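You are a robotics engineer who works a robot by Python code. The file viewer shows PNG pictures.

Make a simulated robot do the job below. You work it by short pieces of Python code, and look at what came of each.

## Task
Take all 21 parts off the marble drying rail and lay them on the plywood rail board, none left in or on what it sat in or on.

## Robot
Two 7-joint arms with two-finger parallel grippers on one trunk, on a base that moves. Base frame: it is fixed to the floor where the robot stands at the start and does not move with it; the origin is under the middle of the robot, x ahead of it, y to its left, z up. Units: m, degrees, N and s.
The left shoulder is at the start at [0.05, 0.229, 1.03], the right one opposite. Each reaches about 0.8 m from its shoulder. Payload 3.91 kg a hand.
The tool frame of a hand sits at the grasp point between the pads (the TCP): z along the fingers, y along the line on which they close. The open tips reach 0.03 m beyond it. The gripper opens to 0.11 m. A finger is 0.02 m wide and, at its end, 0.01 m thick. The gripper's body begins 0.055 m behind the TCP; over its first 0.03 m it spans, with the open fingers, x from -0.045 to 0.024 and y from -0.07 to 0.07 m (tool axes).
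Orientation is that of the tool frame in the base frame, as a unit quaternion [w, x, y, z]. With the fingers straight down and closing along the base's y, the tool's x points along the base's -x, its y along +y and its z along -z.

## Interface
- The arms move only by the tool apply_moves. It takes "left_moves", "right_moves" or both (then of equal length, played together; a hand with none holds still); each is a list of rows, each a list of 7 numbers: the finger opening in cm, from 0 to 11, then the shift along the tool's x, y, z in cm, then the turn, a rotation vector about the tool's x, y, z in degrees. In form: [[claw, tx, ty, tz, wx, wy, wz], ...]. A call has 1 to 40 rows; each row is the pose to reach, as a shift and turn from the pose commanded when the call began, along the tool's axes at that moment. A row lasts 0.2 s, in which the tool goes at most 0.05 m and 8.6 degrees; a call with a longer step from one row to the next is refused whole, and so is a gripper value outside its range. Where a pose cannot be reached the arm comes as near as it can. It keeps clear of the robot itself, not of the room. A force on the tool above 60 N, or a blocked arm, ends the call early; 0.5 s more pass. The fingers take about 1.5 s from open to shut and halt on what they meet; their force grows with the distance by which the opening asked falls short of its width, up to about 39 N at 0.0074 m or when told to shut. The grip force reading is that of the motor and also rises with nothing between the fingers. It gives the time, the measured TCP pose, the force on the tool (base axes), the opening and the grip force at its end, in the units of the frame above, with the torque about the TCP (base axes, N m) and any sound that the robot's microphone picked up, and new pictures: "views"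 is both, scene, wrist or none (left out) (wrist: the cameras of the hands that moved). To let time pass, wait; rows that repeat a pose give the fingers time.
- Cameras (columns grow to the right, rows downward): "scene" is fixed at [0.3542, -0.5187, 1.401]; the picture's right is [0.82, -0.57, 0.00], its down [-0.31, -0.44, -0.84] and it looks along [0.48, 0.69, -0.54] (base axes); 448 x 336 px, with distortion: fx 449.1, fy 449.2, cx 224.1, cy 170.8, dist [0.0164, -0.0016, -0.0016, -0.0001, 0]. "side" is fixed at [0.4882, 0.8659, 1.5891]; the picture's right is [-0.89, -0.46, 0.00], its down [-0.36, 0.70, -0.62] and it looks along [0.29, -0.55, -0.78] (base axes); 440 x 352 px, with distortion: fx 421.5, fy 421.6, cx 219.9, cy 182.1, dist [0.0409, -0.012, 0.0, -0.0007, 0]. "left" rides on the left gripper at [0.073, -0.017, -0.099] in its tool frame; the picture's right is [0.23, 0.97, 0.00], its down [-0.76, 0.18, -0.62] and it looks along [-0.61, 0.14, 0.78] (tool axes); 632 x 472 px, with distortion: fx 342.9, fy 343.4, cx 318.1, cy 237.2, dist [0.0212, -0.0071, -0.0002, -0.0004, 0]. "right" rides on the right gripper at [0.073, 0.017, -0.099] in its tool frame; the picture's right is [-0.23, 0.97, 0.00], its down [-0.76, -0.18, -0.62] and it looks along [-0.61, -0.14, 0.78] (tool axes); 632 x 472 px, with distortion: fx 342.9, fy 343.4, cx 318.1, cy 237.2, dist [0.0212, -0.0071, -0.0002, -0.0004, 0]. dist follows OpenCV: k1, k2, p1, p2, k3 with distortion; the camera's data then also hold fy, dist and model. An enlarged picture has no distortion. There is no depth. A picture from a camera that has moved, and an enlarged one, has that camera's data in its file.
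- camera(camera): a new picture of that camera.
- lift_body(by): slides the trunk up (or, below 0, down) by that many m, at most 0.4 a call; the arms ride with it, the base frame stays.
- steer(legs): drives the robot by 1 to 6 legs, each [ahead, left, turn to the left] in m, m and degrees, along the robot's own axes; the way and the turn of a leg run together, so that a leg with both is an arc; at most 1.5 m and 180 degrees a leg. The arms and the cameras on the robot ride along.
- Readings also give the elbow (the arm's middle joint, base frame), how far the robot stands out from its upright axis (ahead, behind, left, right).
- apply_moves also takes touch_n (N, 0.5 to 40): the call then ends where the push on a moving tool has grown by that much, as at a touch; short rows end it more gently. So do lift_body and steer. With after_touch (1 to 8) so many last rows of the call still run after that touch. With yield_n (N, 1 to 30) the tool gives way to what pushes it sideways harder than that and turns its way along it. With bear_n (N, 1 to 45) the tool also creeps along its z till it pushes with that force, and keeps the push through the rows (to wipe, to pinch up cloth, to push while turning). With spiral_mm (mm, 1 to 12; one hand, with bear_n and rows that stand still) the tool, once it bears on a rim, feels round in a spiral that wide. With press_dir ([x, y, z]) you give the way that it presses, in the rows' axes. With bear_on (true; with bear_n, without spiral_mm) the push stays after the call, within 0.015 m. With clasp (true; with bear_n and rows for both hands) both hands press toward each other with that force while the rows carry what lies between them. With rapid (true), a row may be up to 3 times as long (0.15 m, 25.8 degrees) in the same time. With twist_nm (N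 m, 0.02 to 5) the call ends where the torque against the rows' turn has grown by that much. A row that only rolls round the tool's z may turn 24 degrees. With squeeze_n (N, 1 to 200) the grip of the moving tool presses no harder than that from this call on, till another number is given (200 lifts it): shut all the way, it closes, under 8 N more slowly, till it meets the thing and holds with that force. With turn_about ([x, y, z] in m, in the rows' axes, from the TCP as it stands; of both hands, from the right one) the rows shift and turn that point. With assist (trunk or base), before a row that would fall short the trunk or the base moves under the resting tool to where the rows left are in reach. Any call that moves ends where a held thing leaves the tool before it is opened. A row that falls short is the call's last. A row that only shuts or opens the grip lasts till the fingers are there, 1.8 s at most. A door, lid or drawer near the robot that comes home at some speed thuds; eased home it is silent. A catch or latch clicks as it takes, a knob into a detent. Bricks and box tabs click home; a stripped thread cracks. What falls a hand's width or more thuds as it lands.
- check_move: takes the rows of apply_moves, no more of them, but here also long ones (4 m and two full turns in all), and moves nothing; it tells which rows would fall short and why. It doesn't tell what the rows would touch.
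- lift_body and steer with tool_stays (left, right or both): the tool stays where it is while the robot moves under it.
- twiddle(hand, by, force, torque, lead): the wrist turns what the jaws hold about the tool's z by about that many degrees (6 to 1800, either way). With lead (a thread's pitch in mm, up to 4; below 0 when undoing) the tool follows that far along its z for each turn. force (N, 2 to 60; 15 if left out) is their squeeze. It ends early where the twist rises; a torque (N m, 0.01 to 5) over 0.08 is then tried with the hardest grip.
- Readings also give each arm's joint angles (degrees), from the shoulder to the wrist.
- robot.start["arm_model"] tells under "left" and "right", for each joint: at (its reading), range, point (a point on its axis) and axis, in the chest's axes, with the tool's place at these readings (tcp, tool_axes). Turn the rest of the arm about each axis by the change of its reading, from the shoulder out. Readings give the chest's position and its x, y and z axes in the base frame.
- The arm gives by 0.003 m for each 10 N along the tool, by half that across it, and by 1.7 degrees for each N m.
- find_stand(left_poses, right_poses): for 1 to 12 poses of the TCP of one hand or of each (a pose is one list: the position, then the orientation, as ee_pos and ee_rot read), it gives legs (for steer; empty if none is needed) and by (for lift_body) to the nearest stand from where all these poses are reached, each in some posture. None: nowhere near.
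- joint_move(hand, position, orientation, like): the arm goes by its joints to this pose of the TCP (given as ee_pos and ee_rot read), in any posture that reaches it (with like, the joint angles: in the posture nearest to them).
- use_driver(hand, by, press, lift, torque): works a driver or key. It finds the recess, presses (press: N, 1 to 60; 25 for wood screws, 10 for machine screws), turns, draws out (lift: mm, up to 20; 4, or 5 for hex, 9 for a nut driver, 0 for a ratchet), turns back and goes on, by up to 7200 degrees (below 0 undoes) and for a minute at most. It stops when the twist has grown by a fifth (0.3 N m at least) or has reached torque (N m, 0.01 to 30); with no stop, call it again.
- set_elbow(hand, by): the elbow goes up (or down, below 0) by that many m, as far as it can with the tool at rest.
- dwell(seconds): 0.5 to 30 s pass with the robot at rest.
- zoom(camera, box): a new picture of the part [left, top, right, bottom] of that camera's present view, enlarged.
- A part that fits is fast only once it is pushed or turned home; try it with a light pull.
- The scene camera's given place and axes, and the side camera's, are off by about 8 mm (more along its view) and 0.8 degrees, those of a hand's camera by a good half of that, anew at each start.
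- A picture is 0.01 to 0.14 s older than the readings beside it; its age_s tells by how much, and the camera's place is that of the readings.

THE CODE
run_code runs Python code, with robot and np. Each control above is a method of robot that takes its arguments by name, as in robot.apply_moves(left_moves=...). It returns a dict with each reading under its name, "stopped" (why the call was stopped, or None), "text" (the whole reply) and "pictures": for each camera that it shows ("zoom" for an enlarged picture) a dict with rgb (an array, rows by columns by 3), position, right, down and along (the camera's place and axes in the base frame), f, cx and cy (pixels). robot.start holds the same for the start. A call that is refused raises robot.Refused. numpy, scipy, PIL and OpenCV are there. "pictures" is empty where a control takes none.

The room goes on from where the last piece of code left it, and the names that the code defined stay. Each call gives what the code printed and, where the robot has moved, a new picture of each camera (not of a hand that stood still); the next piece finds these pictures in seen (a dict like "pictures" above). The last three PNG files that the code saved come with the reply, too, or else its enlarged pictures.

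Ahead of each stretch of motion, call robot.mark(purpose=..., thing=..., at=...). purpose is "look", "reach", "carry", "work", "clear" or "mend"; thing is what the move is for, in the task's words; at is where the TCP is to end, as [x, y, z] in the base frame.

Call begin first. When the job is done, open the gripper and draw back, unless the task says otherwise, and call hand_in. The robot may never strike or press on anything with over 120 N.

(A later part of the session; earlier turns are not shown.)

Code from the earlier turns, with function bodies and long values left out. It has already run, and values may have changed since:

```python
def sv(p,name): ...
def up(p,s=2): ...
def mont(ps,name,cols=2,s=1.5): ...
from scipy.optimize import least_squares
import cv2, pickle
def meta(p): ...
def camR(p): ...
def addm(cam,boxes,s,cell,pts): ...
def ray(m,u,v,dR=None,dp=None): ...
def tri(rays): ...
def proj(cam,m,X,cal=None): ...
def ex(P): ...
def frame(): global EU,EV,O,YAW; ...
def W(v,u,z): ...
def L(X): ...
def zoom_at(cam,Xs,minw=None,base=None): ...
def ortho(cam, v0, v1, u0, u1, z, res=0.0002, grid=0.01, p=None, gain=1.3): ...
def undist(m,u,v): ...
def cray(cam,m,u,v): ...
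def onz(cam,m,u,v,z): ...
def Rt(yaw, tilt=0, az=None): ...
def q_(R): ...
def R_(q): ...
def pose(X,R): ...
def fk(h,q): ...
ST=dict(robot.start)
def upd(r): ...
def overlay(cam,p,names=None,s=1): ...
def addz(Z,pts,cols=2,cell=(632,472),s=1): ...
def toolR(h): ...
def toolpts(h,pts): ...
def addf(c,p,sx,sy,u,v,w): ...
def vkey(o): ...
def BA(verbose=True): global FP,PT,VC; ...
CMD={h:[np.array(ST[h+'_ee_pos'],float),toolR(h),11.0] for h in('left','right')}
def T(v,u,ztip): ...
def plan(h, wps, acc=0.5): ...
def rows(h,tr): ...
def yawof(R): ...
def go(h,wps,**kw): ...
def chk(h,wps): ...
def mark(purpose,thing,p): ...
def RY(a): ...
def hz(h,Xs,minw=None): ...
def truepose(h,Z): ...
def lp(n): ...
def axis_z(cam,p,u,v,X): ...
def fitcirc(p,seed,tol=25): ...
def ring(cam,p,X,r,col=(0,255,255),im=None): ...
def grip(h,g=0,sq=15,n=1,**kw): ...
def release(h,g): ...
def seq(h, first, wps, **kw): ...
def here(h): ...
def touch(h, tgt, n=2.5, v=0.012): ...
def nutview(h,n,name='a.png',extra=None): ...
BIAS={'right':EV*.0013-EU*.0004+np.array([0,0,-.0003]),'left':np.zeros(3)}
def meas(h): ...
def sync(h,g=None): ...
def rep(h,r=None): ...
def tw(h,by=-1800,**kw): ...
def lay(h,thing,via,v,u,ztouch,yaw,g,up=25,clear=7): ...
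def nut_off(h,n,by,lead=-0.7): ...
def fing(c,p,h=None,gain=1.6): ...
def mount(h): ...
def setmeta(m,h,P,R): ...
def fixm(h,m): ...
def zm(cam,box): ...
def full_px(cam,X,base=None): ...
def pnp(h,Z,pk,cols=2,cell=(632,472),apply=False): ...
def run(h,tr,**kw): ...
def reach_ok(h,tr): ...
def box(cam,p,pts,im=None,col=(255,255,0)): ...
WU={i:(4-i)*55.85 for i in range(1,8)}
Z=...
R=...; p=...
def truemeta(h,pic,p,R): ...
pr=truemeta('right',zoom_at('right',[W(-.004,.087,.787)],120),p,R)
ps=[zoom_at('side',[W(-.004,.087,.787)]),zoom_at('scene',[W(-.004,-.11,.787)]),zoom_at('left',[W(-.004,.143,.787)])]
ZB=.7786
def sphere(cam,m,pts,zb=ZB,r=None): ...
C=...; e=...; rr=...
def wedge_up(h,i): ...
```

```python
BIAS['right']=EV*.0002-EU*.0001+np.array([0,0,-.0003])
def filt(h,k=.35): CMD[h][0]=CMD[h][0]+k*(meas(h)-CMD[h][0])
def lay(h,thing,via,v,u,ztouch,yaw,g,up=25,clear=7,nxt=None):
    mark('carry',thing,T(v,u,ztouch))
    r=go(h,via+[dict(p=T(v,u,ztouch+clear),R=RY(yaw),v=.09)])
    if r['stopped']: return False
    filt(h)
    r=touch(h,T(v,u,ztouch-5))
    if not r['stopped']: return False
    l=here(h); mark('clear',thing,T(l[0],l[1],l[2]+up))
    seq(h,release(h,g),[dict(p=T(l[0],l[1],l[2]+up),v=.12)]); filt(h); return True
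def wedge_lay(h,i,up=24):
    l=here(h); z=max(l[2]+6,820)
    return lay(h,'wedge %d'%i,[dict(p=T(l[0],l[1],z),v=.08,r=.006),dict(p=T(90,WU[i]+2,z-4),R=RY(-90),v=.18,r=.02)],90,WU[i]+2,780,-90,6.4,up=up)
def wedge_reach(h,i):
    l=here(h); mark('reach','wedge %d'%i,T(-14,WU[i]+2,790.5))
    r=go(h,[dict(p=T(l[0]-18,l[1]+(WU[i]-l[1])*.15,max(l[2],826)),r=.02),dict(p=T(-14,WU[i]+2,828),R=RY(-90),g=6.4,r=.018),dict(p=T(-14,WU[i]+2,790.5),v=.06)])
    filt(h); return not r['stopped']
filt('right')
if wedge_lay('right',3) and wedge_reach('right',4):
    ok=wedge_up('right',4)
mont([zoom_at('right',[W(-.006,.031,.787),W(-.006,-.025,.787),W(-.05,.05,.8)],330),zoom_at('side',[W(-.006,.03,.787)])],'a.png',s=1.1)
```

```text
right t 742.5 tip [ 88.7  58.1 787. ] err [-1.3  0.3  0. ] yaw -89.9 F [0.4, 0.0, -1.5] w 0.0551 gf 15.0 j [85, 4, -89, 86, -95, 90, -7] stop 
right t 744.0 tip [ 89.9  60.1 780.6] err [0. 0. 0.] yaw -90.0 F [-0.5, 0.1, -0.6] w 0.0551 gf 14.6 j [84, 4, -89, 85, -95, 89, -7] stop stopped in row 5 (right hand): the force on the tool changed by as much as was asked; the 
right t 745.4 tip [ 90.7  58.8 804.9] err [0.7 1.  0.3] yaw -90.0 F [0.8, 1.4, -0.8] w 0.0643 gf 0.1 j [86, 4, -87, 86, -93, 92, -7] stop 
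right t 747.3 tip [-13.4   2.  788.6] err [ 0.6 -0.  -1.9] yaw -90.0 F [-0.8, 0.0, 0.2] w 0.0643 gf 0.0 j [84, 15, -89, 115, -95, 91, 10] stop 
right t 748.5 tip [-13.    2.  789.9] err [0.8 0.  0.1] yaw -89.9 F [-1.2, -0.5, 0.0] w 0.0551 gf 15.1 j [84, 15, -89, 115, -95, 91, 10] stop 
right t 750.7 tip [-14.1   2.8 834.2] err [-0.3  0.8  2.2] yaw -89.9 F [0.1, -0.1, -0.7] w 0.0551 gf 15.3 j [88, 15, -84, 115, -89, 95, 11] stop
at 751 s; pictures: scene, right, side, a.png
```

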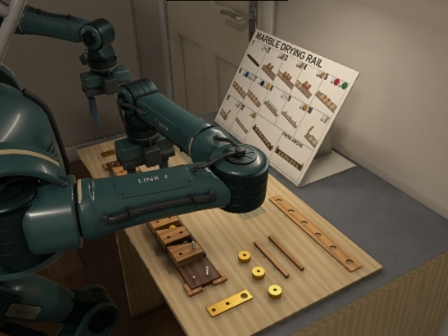

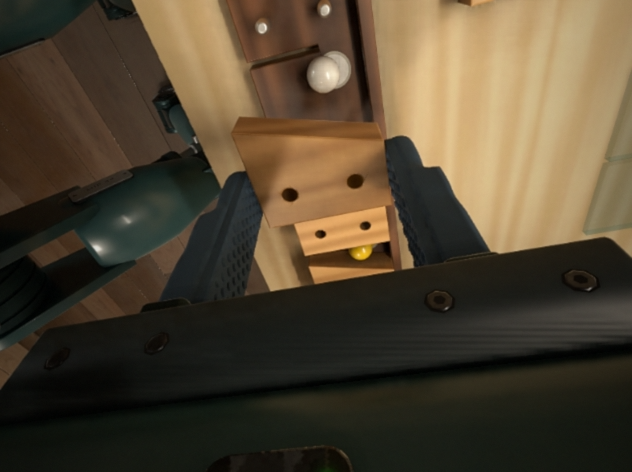

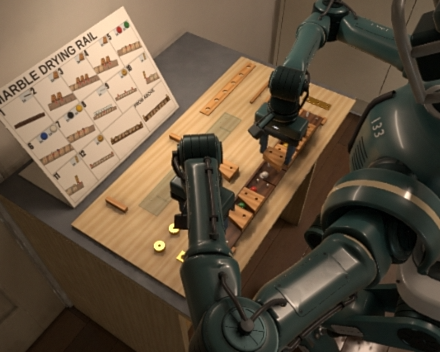

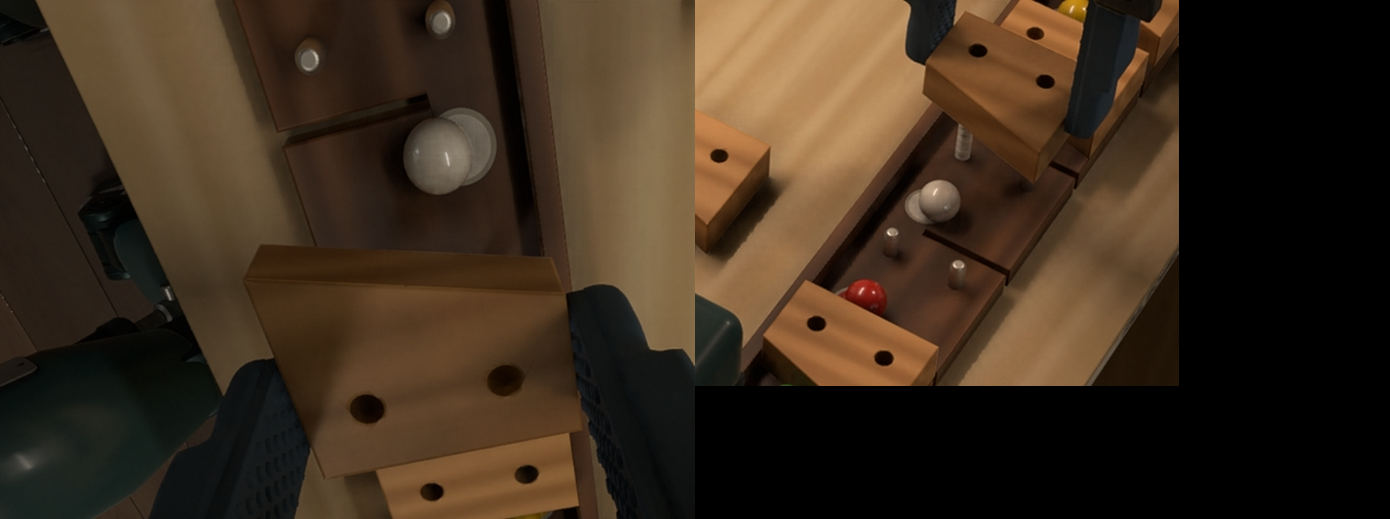

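```python
ok=wedge_lay('right',4) and wedge_reach('right',5) and wedge_up('right',5)
mont([zoom_at('right',[W(-.006,-.025,.787),W(-.006,-.08,.787),W(-.05,0,.8)],330),zoom_at('side',[W(-.006,.09,.787),W(-.006,-.08,.787)])],'a.png',s=1.1)
```

```text
right t 752.5 tip [ 90.8   1.7 788.1] err [ 0.8 -0.3  1.1] yaw -89.9 F [-0.2, 0.2, 0.1] w 0.0551 gf 14.8 j [84, 14, -88, 95, -95, 91, -9] stop 
right t 754.3 tip [ 90.5   2.1 780. ] err [0. 0. 0.] yaw -89.9 F [-0.2, -0.4, 0.4] w 0.0551 gf 15.1 j [83, 14, -88, 95, -96, 90, -9] stop stopped in row 6 (right hand): the force on the tool changed by as much as was asked; the 
right t 755.7 tip [ 91.7   0.8 803.2] err [ 1.7 -1.2 -0.8] yaw -89.9 F [-0.3, 0.6, 0.1] w 0.0643 gf 0.1 j [85, 14, -87, 95, -93, 92, -9] stop 
right t 757.7 tip [-13.9 -53.2 790.4] err [ 0.1  0.7 -0.1] yaw -89.9 F [-0.9, -0.5, -0.6] w 0.0643 gf 0.0 j [83, 26, -88, 123, -95, 92, 7] stop 
right t 758.9 tip [-14.  -53.1 790.3] err [-0.   0.5 -0.2] yaw -90.0 F [0.0, 0.3, -0.6] w 0.0552 gf 15.2 j [83, 26, -88, 123, -95, 92, 7] stop 
right t 760.3 tip [-14.1 -52.4 811.3] err [-0.2  1.2 -0.7] yaw -89.9 F [-0.7, -0.1, -0.6] w 0.0549 gf 15.2 j [85, 26, -85, 123, -92, 94, 7] stop
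at 760 s; pictures: scene, right, side, a.png
```

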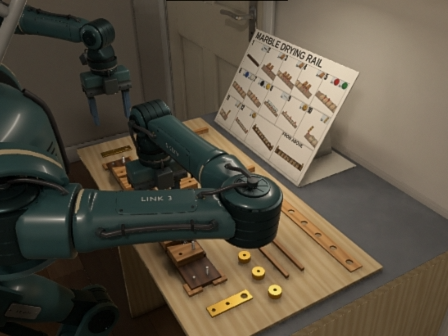

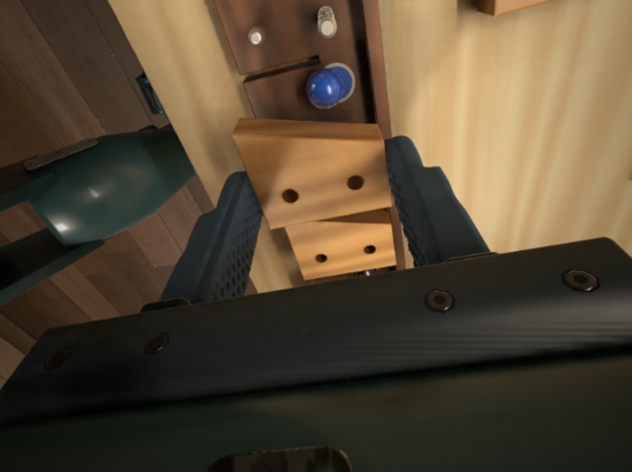

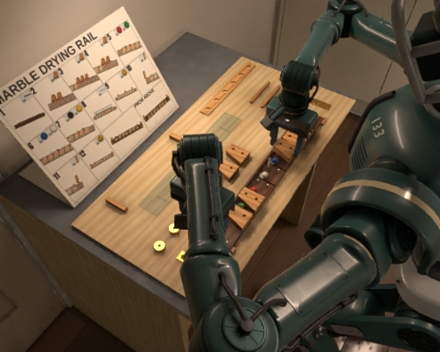

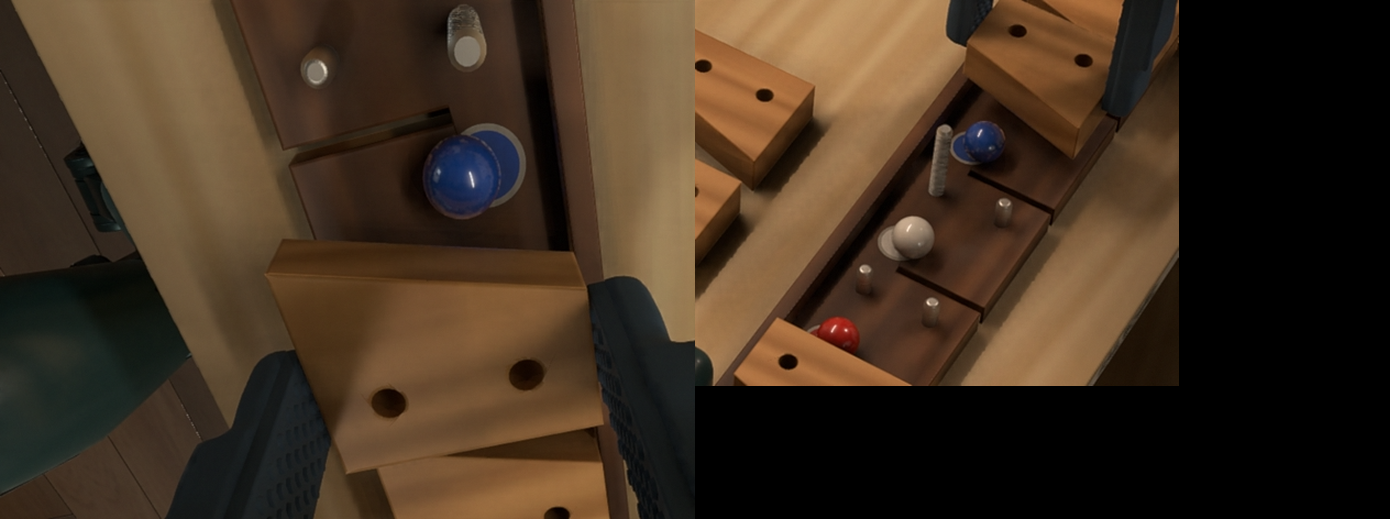

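```python
ok=wedge_lay('right',5) and wedge_reach('right',6) and wedge_up('right',6) and 0.052<ST['right_gripper_width']<.057 and wedge_lay('right',6) and wedge_reach('right',7) and wedge_up('right',7)
print(ok)
mont([zoom_at('right',[W(-.006,-.13,.787),W(-.006,-.19,.787),W(-.05,-.1,.8)],330),zoom_at('side',[W(-.006,.09,.787),W(-.006,-.17,.787)])],'a.png',s=1.1)
```

```text
right t 761.9 tip [ 88.3 -52.4 788. ] err [-1.7  1.5  1. ] yaw -89.9 F [0.0, 0.0, -0.1] w 0.0549 gf 15.1 j [83, 24, -87, 102, -95, 91, -11] stop 
right t 763.5 tip [ 89.  -53.4 780.6] err [0. 0. 0.] yaw -89.9 F [0.2, -0.1, 0.6] w 0.0549 gf 15.3 j [82, 24, -87, 102, -96, 90, -11] stop stopped in row 6 (right hand): the force on the tool changed by as much as was asked; the 
right t 765.0 tip [ 88.8 -52.  803.3] err [-1.2  1.8 -1.3] yaw -90.0 F [0.1, -0.5, -0.1] w 0.0642 gf 0.0 j [85, 24, -85, 102, -94, 93, -11] stop 
right t 767.0 tip [ -11.4 -110.   789.4] err [ 2.6 -0.3 -1.1] yaw -89.9 F [-0.6, 0.5, 0.6] w 0.0642 gf 0.0 j [81, 38, -86, 129, -96, 92, 0] stop 
right t 768.5 tip [ -12.9 -109.4  789.7] err [ 0.2  0.4 -0.4] yaw -89.8 F [-4.7, 0.1, 0.7] w 0.0554 gf 15.2 j [81, 38, -86, 129, -96, 92, 0] stop 
right t 769.8 tip [ -14.3 -111.2  811.5] err [-0.2 -1.4 -0.5] yaw -89.8 F [0.3, 0.2, -0.6] w 0.055 gf 14.9 j [83, 38, -83, 130, -92, 94, 1] stop 
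right t 771.4 tip [  89.3 -109.8  786.3] err [-0.7 -0.1 -0.7] yaw -89.8 F [0.4, -0.4, -0.6] w 0.055 gf 14.9 j [83, 34, -87, 108, -95, 90, -16] stop 
right t 773.0 tip [  89.6 -108.2  779.4] err [0. 0. 0.] yaw -89.8 F [0.2, 0.2, 0.2] w 0.055 gf 14.8 j [82, 34, -87, 107, -96, 90, -16] stop stopped in row 5 (right hand): the force on the tool changed by as much as was asked; the 
right t 774.5 tip [  90.  -111.3  803.2] err [-0.  -1.6 -0.2] yaw -89.8 F [-0.7, -0.7, -0.2] w 0.064 gf 0.1 j [84, 34, -85, 108, -93, 92, -16] stop 
right t 776.4 tip [ -15.2 -165.3  790.2] err [-1.2  0.3 -0.3] yaw -89.8 F [0.3, -0.2, 0.4] w 0.064 gf 0.1 j [81, 50, -85, 133, -95, 91, -6] stop 
right t 777.6 tip [ -15.2 -165.2  790.3] err [-0.8  0.3 -0.1] yaw -89.8 F [0.4, -0.5, -0.3] w 0.0552 gf 15.4 j [81, 50, -85, 134, -96, 91, -6] stop 
right t 779.9 tip [ -14.5 -164.5  831.1] err [-0.1  0.9 -0.9] yaw -89.9 F [-1.4, 0.4, -0.2] w 0.0552 gf 15.3 j [87, 50, -82, 133, -87, 94, -6] stop 
True
at 780 s; pictures: scene, right, side, a.png
```

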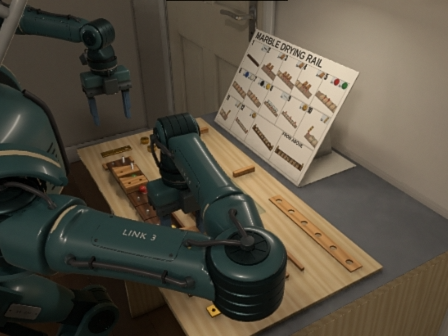

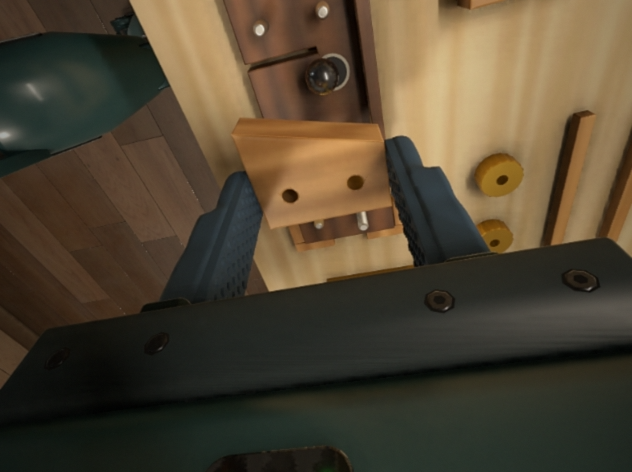

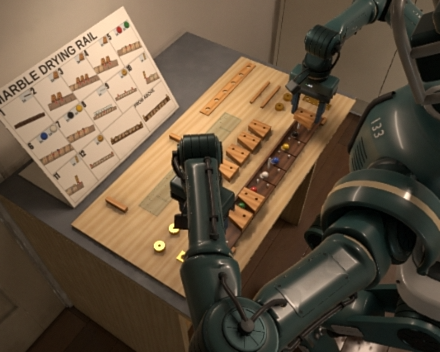

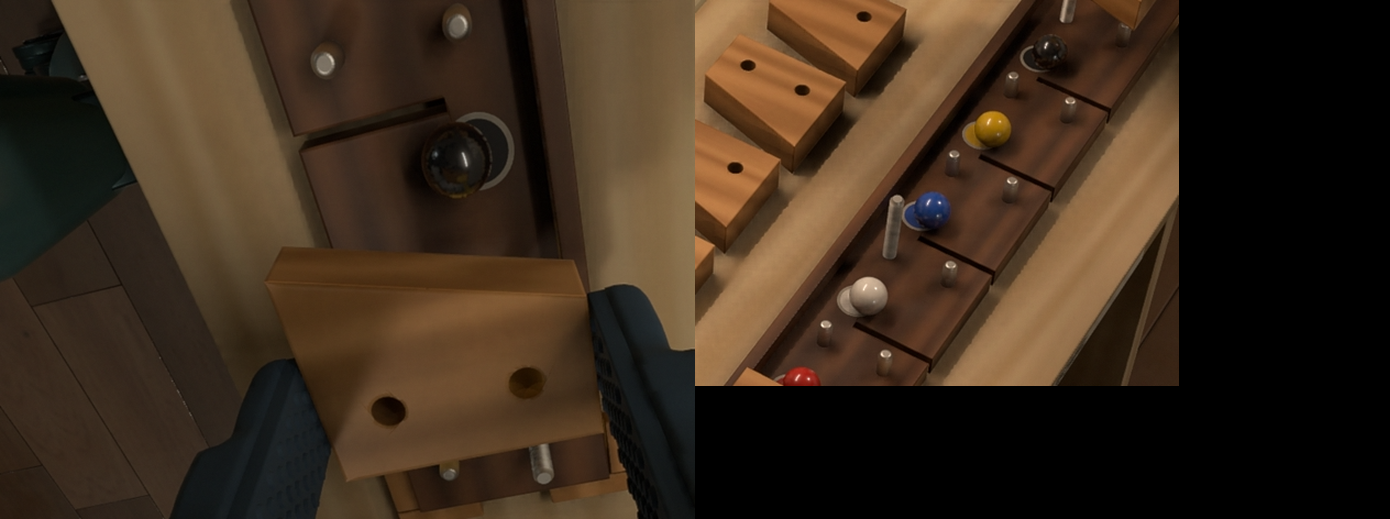

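```python
ok=wedge_lay('right',7,up=30)
a=zoom_at('side',[toolpts('right',[0,0,.01])]); b=zm('right',[395,125,501,204]); c=zm('right',[150,165,256,244])
mont([fing('side',a,'right'),fing('right',b),fing('right',c)],'a.png',s=1.1)
MU={k:WU[k]-25.4 for k in range(1,7)}
pm=[zoom_at('side',[W(-.006,MU[3]/1e3,.787),W(-.006,MU[4]/1e3,.787)]),zoom_at('side',[W(-.006,MU[5]/1e3,.787),W(-.006,MU[6]/1e3,.787)]),zoom_at('scene',[W(-.006,MU[3]/1e3,.787),W(-.006,MU[4]/1e3,.787)]),zoom_at('scene',[W(-.006,MU[5]/1e3,.787),W(-.006,MU[6]/1e3,.787)])]
def ball(cam,p,Cs,r=.008,im=None,col=(0,255,255)):
    im=p['rgb'].copy() if im is None else im; m=meta(p)
    for C in Cs:
        d=C-m['position']; d/=np.linalg.norm(d); e1=np.cross(d,[0,1,0.]); e1/=np.linalg.norm(e1); e2=np.cross(d,e1); an=np.linspace(0,2*np.pi,16,endpoint=False)
        for x in proj(cam,m,C+r*(np.cos(an)[:,None]*e1+np.sin(an)[:,None]*e2)):
            if 0<=x[0]<im.shape[1]-1 and 0<=x[1]<im.shape[0]-1: im[int(round(x[1])),int(round(x[0]))]=col
    return {'rgb':im}
MC={k:W(-.0063,MU[k]/1e3,ZB+.008) for k in MU}
mont([ball(c,p,MC.values()) for c,p in zip(['side','side','scene','scene'],pm)],'b.png',s=1.5)
```

```text
right t 781.7 tip [  90.2 -165.   786.2] err [ 0.2  0.6 -0.8] yaw -89.9 F [0.9, 0.1, -0.1] w 0.0552 gf 14.9 j [82, 44, -85, 111, -95, 91, -22] stop 
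right t 783.2 tip [  89.9 -164.   779.6] err [0. 0. 0.] yaw -89.9 F [-0.1, 0.0, -0.4] w 0.0552 gf 14.7 j [81, 43, -85, 110, -96, 90, -22] stop stopped in row 5 (right hand): the force on the tool changed by as much as was asked; the 
right t 784.6 tip [  89.6 -164.4  810.9] err [-0.4  1.1  1.3] yaw -89.8 F [-0.9, 0.1, -0.6] w 0.0643 gf 0.1 j [84, 43, -83, 111, -92, 93, -22] stop
at 785 s; pictures: scene, right, side, a.png, b.png
```

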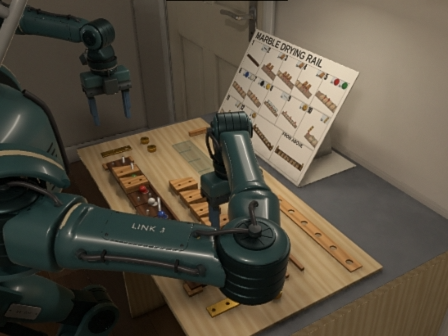

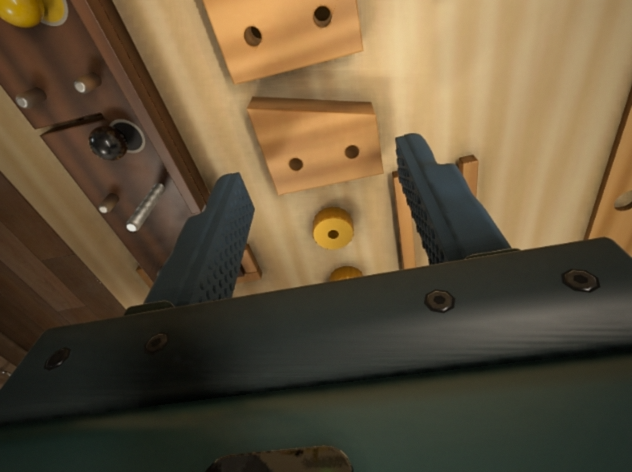

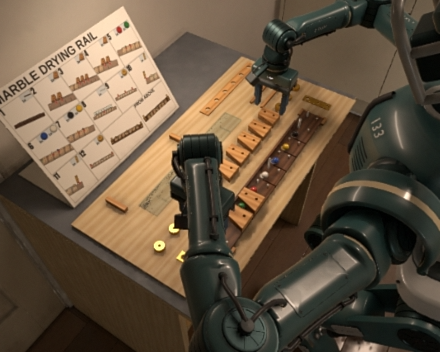

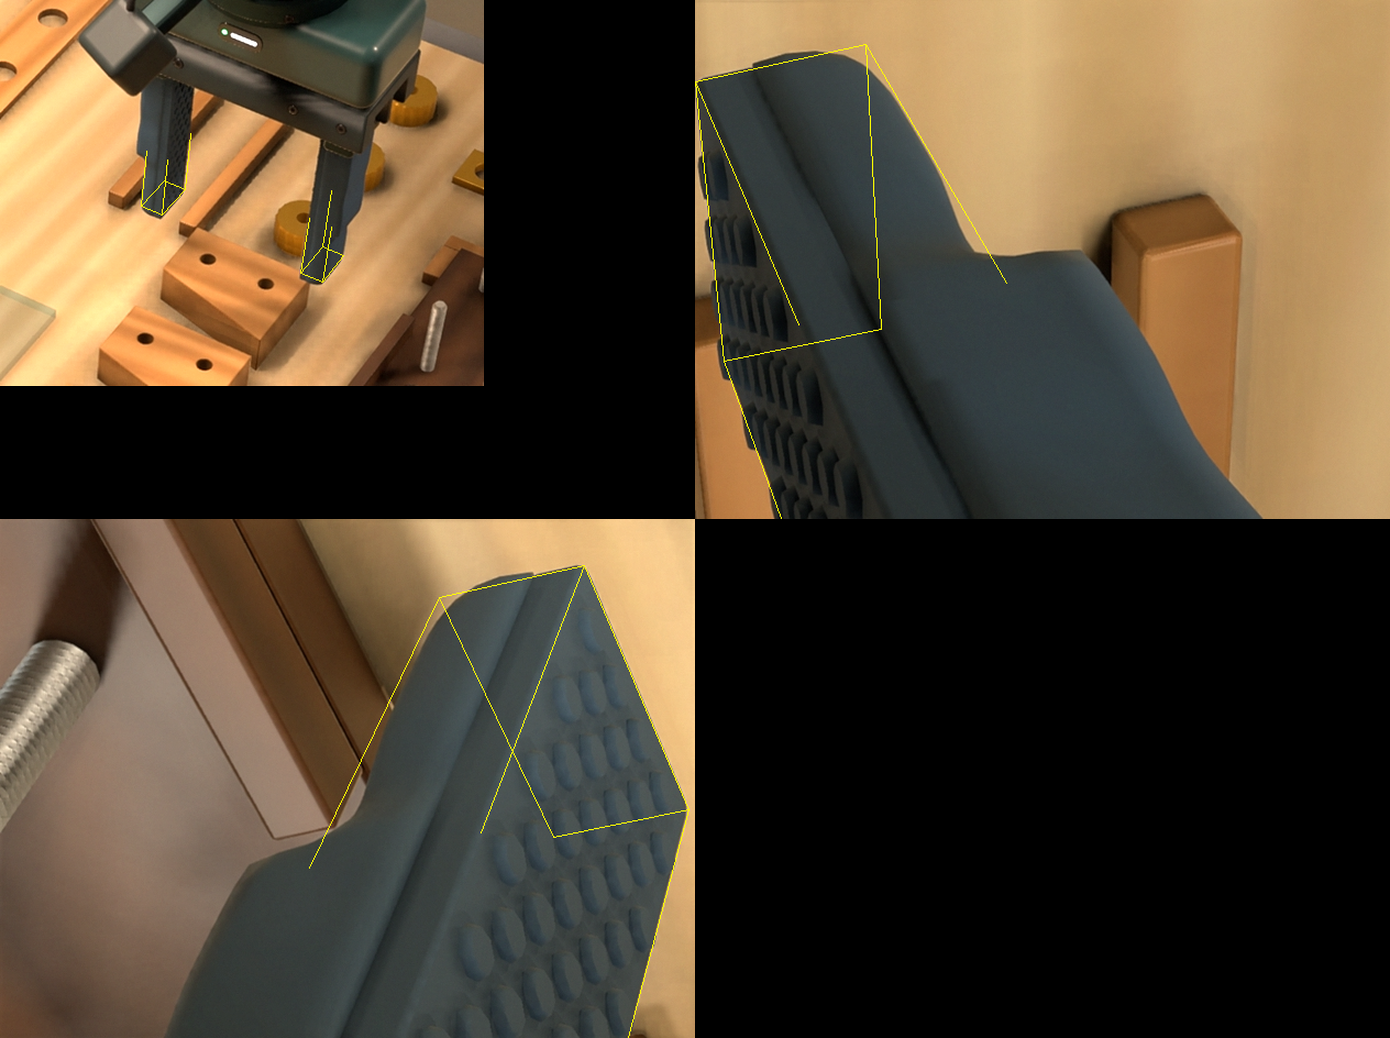

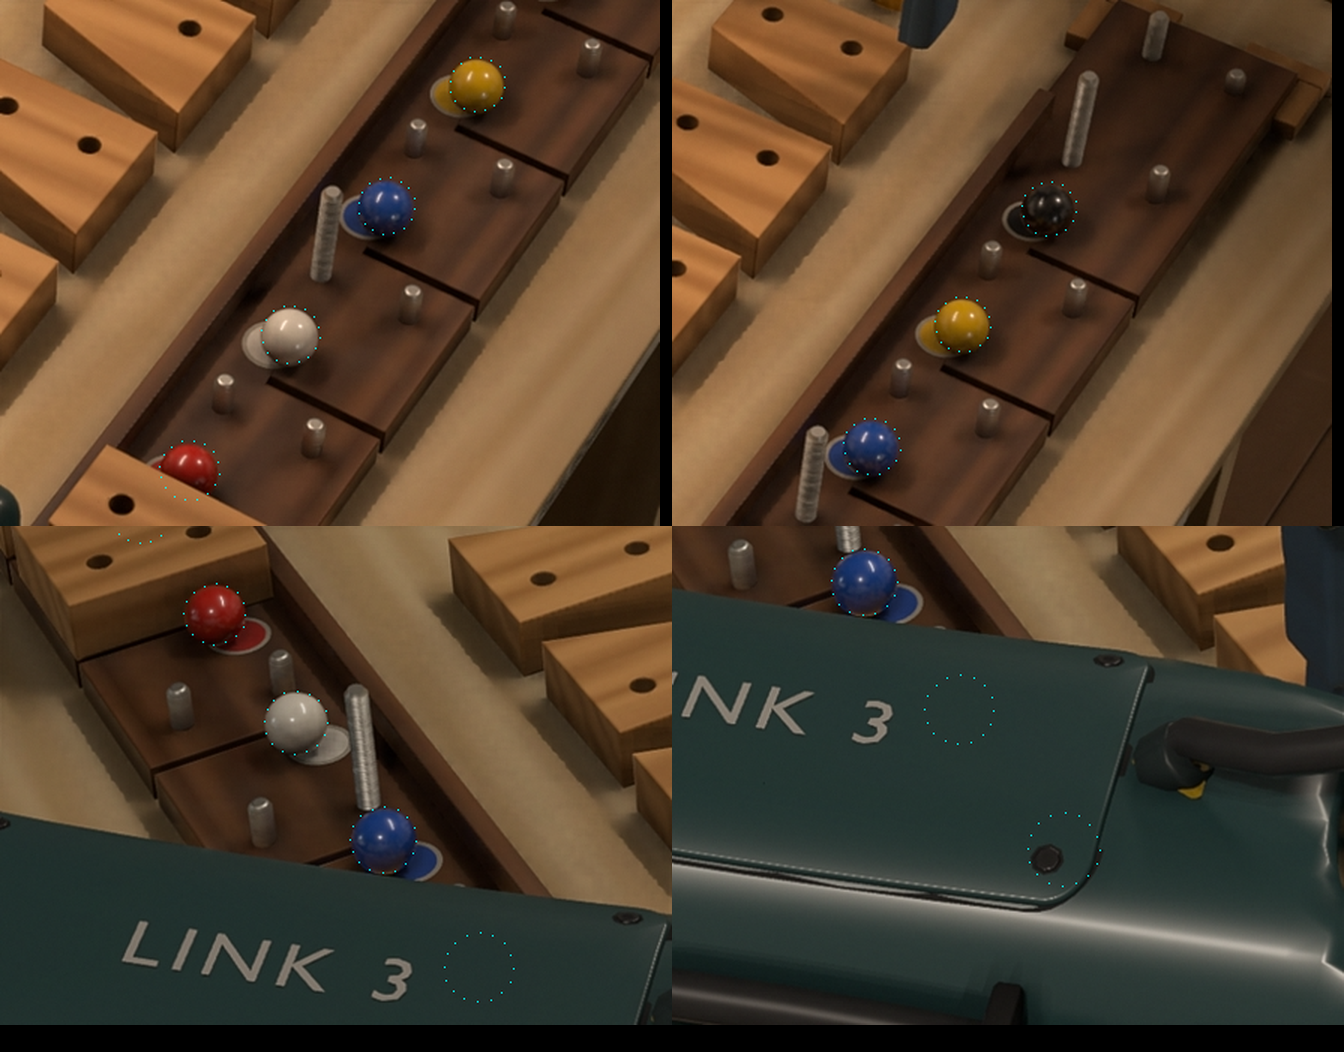

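```python
TH=18; XD=np.array([np.cos(np.radians(TH)),np.sin(np.radians(TH))])
def mpos(k): return np.array([-6.3,MU[k]])-3.5*XD
MN={1:'green marble',2:'red marble',3:'white marble',4:'blue marble',5:'yellow marble',6:'black marble'}
def tray(k,yaw=0):
    a=np.radians(yaw); return lp('m%d'%k)[:2]-3.5*np.array([np.cos(a),np.sin(a)])
v,u=mpos(6); tv,tu=tray(6,-15)
w=[dict(p=T(75,-160,834),R=RY(-75),g=5.5,r=.015),dict(p=T(v,u,838),R=RY(10),g=2.2,r=.012),dict(p=T(v,u,818),R=RY(TH),v=.06)]
t=reach_ok('right',plan('right',w+[dict(p=T(v,u,783)),dict(p=T(v,u,830)),dict(p=T(tv,tu,830),R=RY(-15)),dict(p=T(tv,tu,772))])); print(t)
if t.startswith('every'):
    mark('reach',MN[6],T(v,u,783.2))
    go('right',w)
    Z=[('right',zoom_at('right',[MC[6],PT['N4'],W(-.028,-.112,.79),W(-.028,-.168,.79)],220)),('side',zoom_at('side',[MC[6]+[0,0,.015]]))]
    mont([ball('right',Z[0][1],[MC[6]],im=overlay(*Z[0],names=['N4','N5','P5'])['rgb']),fing('side',Z[1][1],'right')],'a.png',s=1)
```

```text
every row is in reach
right t 788.0 tip [  -9.1 -138.3  816.4] err [ 0.5 -0.1 -1.6] yaw 18.3 F [0.4, -0.3, -0.3] w 0.0222 gf 0.0 j [83, 44, -82, 131, -91, 95, -111] stop
at 788 s; pictures: scene, right, side, a.png
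```

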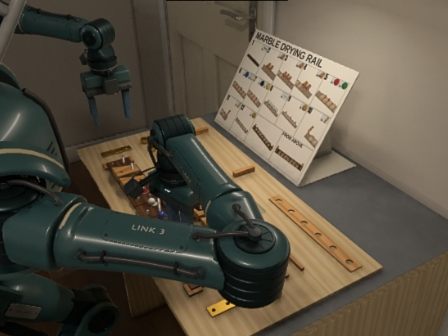

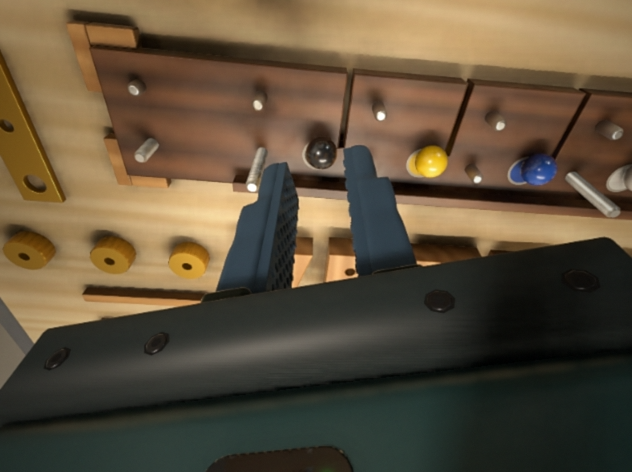

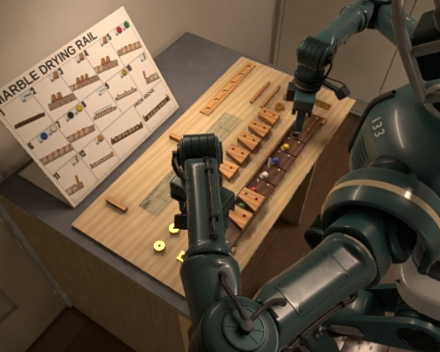

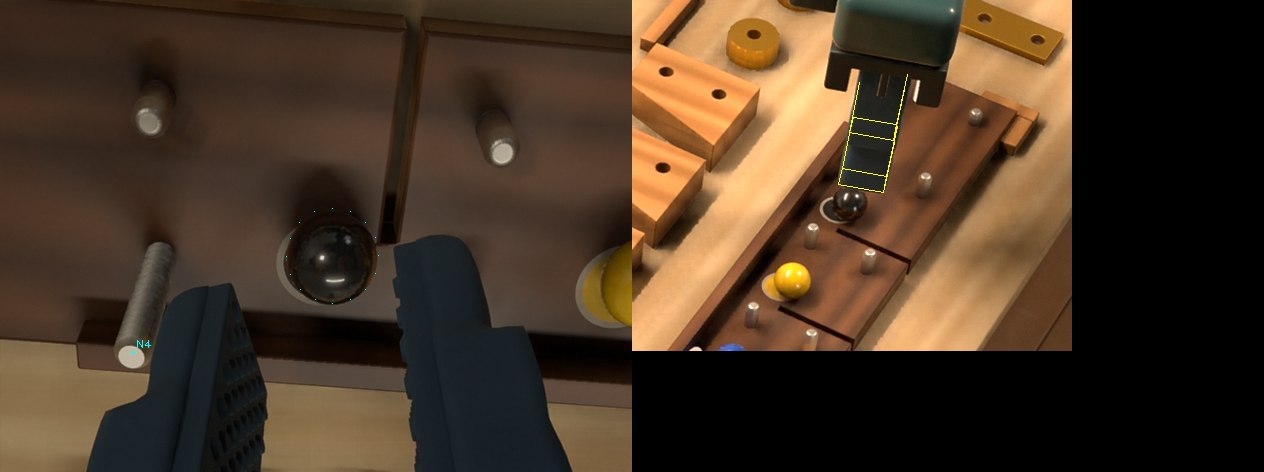

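```python
def wp(i,a): return W(-.0279 if a=='a' else 0,WU[i]/1e3,0)
print(axis_z('side',Z[1][1],925-632,177,wp(7,'a')),axis_z('side',Z[1][1],869-632,254,wp(6,'a')),axis_z('side',Z[1][1],812-632,229,wp(6,'b')))
ZP=.7898
for i in range(1,8):
    for a in 'ab': PT['p%d%s'%(i,a)]=wp(i,a)+[0,0,ZP]
p,R=pnp('right',Z,[('N4',(131,357)),('p7a',(149,122)),('p6a',(502,151)),(MC[6],(332,257))],apply=False)
```

```text
788.0443369450049 787.4134176021228 787.3656349289025
pnp tip [  -9.5 -138.1  816.1] vs raw reading [-0.1  0.1 -0.6] vs cmd [ 0.2  0.1 -1.9] res 1.8 z [ 0.0004 -0.0012]
at 788 s; pictures: none, as the robot has not moved
```

```python
ZP=.7882
for i in range(1,8):
    for a in 'ab': PT['p%d%s'%(i,a)]=wp(i,a)+[0,0,ZP]
p,R=pnp('right',Z,[('N4',(131,357)),('p7a',(149,122)),('p6a',(502,151)),(MC[6],(332,257))],apply=True)
def marble_up(k,z=782.8):
    v,u=mpos(k)
    r=go('right',[dict(p=T(v,u,z),R=RY(TH),v=.025)],touch_n=4)
    if r['stopped']: return False
    grip('right',0,10,2)
    if not .0125<ST['right_gripper_width']<.017: return False
    return True
ok=marble_up(6)
a=zoom_at('right',[MC[6]],160)
if ok:
    tv,tu=tray(6,-15); mark('carry',MN[6],T(tv,tu,772.5)); v,u=mpos(6)
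    r=go('right',[dict(p=T(v,u,826),v=.1,r=.01),dict(p=T(tv,tu,815),R=RY(-15),r=.025),dict(p=T(tv,tu,783),v=.08)])
    Z=[('right',zoom_at('right',[PT['m6'],PT['m5'],PT['m6']+[0,0,.03]],260))]
    mont([a,overlay(*Z[0])],'a.png',s=1)
```

```text
pnp tip [  -9.7 -138.1  816. ] vs raw reading [-0.4  0.1 -0.7] vs cmd [-0.1  0.1 -2. ] res 2.0 z [ 0.0003 -0.0015]
right t 789.8 tip [ -10.1 -137.3  784. ] err [-0.5  0.9  1.2] yaw 18.1 F [0.4, 0.5, -0.6] w 0.0222 gf 0.0 j [79, 44, -85, 130, -97, 92, -111] stop 
right t 791.0 tip [ -10.1 -137.3  784.1] err [-0.5  0.9  1.3] yaw 18.1 F [0.4, 0.2, 0.4] w 0.0147 gf 6.8 j [79, 44, -85, 130, -97, 92, -111] stop 
right t 794.0 tip [ 250.9 -329.   785. ] err [1.6 1.7 2. ] yaw -14.8 F [-0.8, 0.0, 0.2] w 0.0147 gf 6.7 j [83, 41, -83, 63, -95, 89, -142] stop
at 794 s; pictures: scene, right, side, a.png
```

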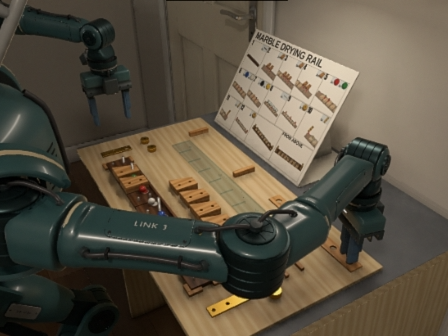

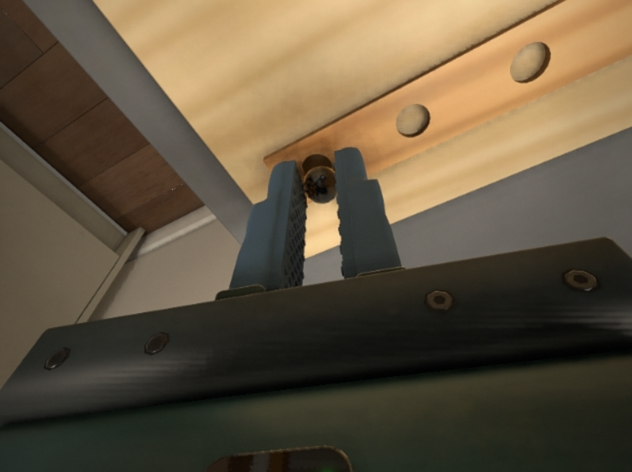

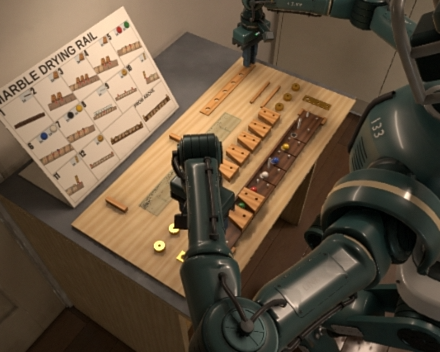

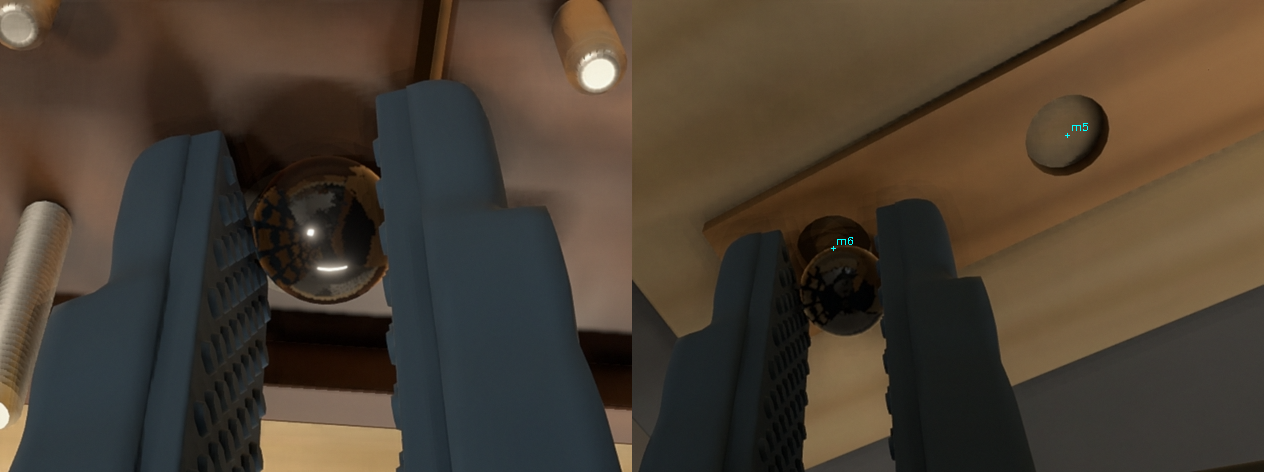

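```python
p,R=pnp('right',Z,[('m5',(1068-632,135))],apply=False)
# marble centre in the tool frame: it lies on the grip's mid-plane and 8 mm in radius
m=meta(Z[0][1]); o,d=cray('right',m,841-632,292); Ri=toolR('right').inv(); o=Ri.apply(o-np.array(ST['right_ee_pos'])); d=Ri.apply(d)
print('marble in tool',(o+d*(.0268-o[2])/d[2])*1000)
for uv in ((1027-632,140),(1109-632,128),(1073-632,95),(1062-632,176)): print((L(onz('right',m,*uv,.772))*1000).round(1))
CMD['right'][0]=p
def marble_down(k,yaw):
    tv,tu=tray(k,yaw)
    r=go('right',[dict(p=T(tv,tu,779.5),R=RY(yaw),v=.02,r=.002),dict(p=T(tv,tu,768),v=.012)],touch_n=2.5)
    if not r['stopped']: return False
    CMD['right'][0][:2]=T(tv,tu,0)[:2]; CMD['right'][1]=RY(yaw)
    l=here('right'); mark('clear',MN[k],T(tv,tu,800))
    seq('right',release('right',2.3),[dict(p=T(l[0],l[1],800),v=.1)]); filt('right'); return True
ok=marble_down(6,-15)
mont([zoom_at('right',[PT['m6']+[0,0,.004]],160),zoom_at('scene',[PT['m6']])],'a.png',s=1)
```

```text
pnp tip [ 250.8 -328.9  784.9] vs raw reading [ 0.1 -0.  -0.4] vs cmd [1.4 1.7 1.9] res 0.0 z [ 0.0058 -0.001 ]
marble in tool [-2.5673 -0.5702 26.8   ]
[ 250.4 -292.   772. ]
[ 255.1 -278.9  772. ]
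[ 246.8 -282.6  772. ]
[ 259.5 -288.8  772. ]
right t 795.7 tip [ 249.7 -333.9  776.1] err [0. 0. 0.] yaw -14.8 F [0.3, 0.9, 0.9] w 0.0147 gf 6.8 j [82, 42, -83, 64, -95, 88, -143] stop stopped in row 6 (right hand): the force on the tool changed by as much as was asked; the 
right t 797.1 tip [ 245.7 -334.   798.1] err [-3.7 -3.3 -1.9] yaw -14.8 F [1.0, 0.6, 0.0] w 0.0229 gf 0.1 j [84, 43, -83, 65, -95, 90, -142] stop
at 797 s; pictures: scene, right, side, a.png
```

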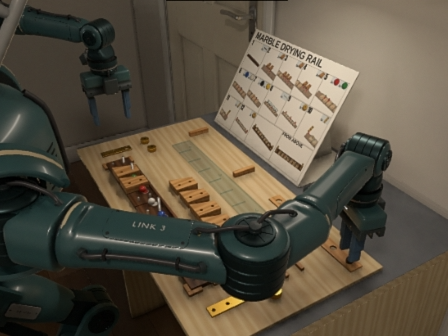

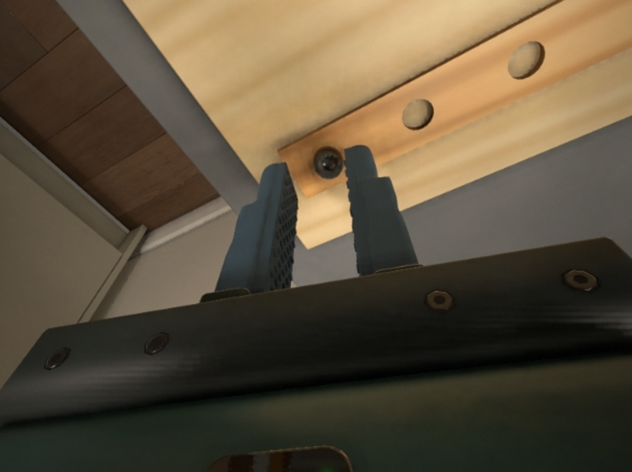

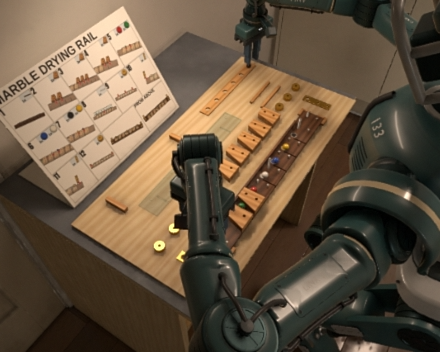

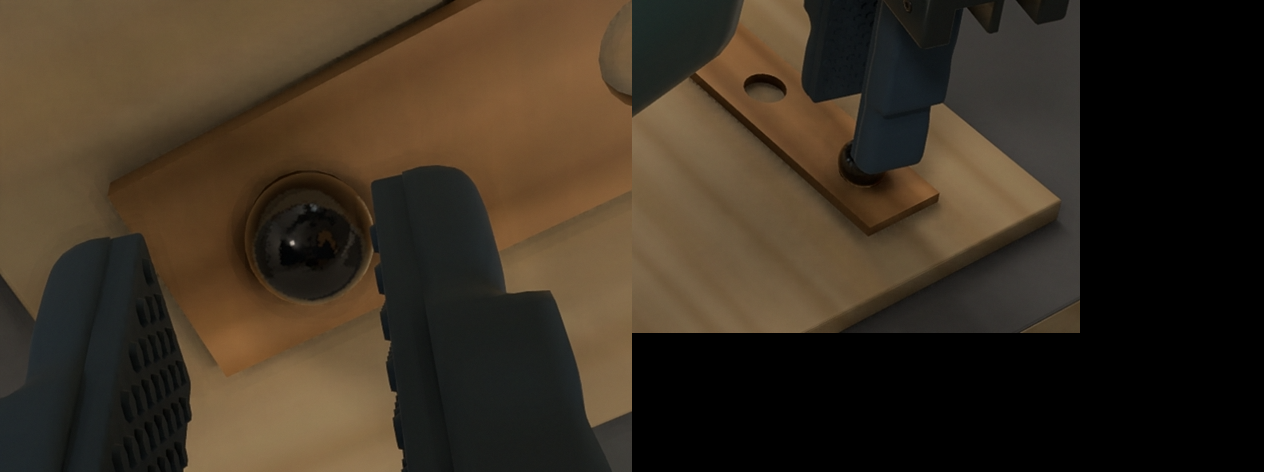

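```python
a=zoom_at('side',[PT['m6']]); b=zoom_at('scene',[PT['m6']]); c=zoom_at('right',[PT['m5']],106)
def crop(p,cam,X,h=45,s=7):
    q=proj(cam,meta(p),X); x0=int(q[0]-h); y0=int(q[1]-h*.75)
    im=cv2.warpAffine(p['rgb'],np.array([[s,0,-x0*s+(s-1)/2],[0,s,-y0*s+(s-1)/2]],float),(2*h*s,int(1.5*h*s)),flags=cv2.INTER_CUBIC)
    m=dict(p); m['rgb']=np.clip(im*1.4,0,255).astype(np.uint8); m['f']=p['f']*s; m['cx']=(p['cx']-x0)*s+(s-1)/2; m['cy']=(p['cy']-y0)*s+(s-1)/2; return m
ims=[]
for cam,p in (('side',a),('scene',b)):
    p=crop(p,cam,PT['m6']+[0,0,.004]); im=p['rgb'].copy(); m=meta(p)
    for C,col in ((np.r_[PT['m6'][:2],.776],(0,255,255)),):
        d=C-m['position']; d/=np.linalg.norm(d); e1=np.cross(d,[0,1,0.]); e1/=np.linalg.norm(e1); e2=np.cross(d,e1); an=np.linspace(0,2*np.pi,32,endpoint=False)
        for x in proj(cam,m,C+.008*(np.cos(an)[:,None]*e1+np.sin(an)[:,None]*e2)): cv2.circle(im,(int(x[0]),int(x[1])),1,col,-1)
    ims.append({'rgb':im})
ims.append({'rgb':ring('right',c,np.r_[PT['m5'][:2],.768],.007,(255,255,0),ring('right',c,PT['m5'],.007))})
p=crop(b,'scene',PT['m5']); ims.append({'rgb':ring('scene',p,np.r_[PT['m5'][:2],.768],.007,(255,255,0),ring('scene',p,PT['m5'],.007))})
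mont(ims,'a.png',s=1)
```

```text
at 797 s; pictures: a.png
```

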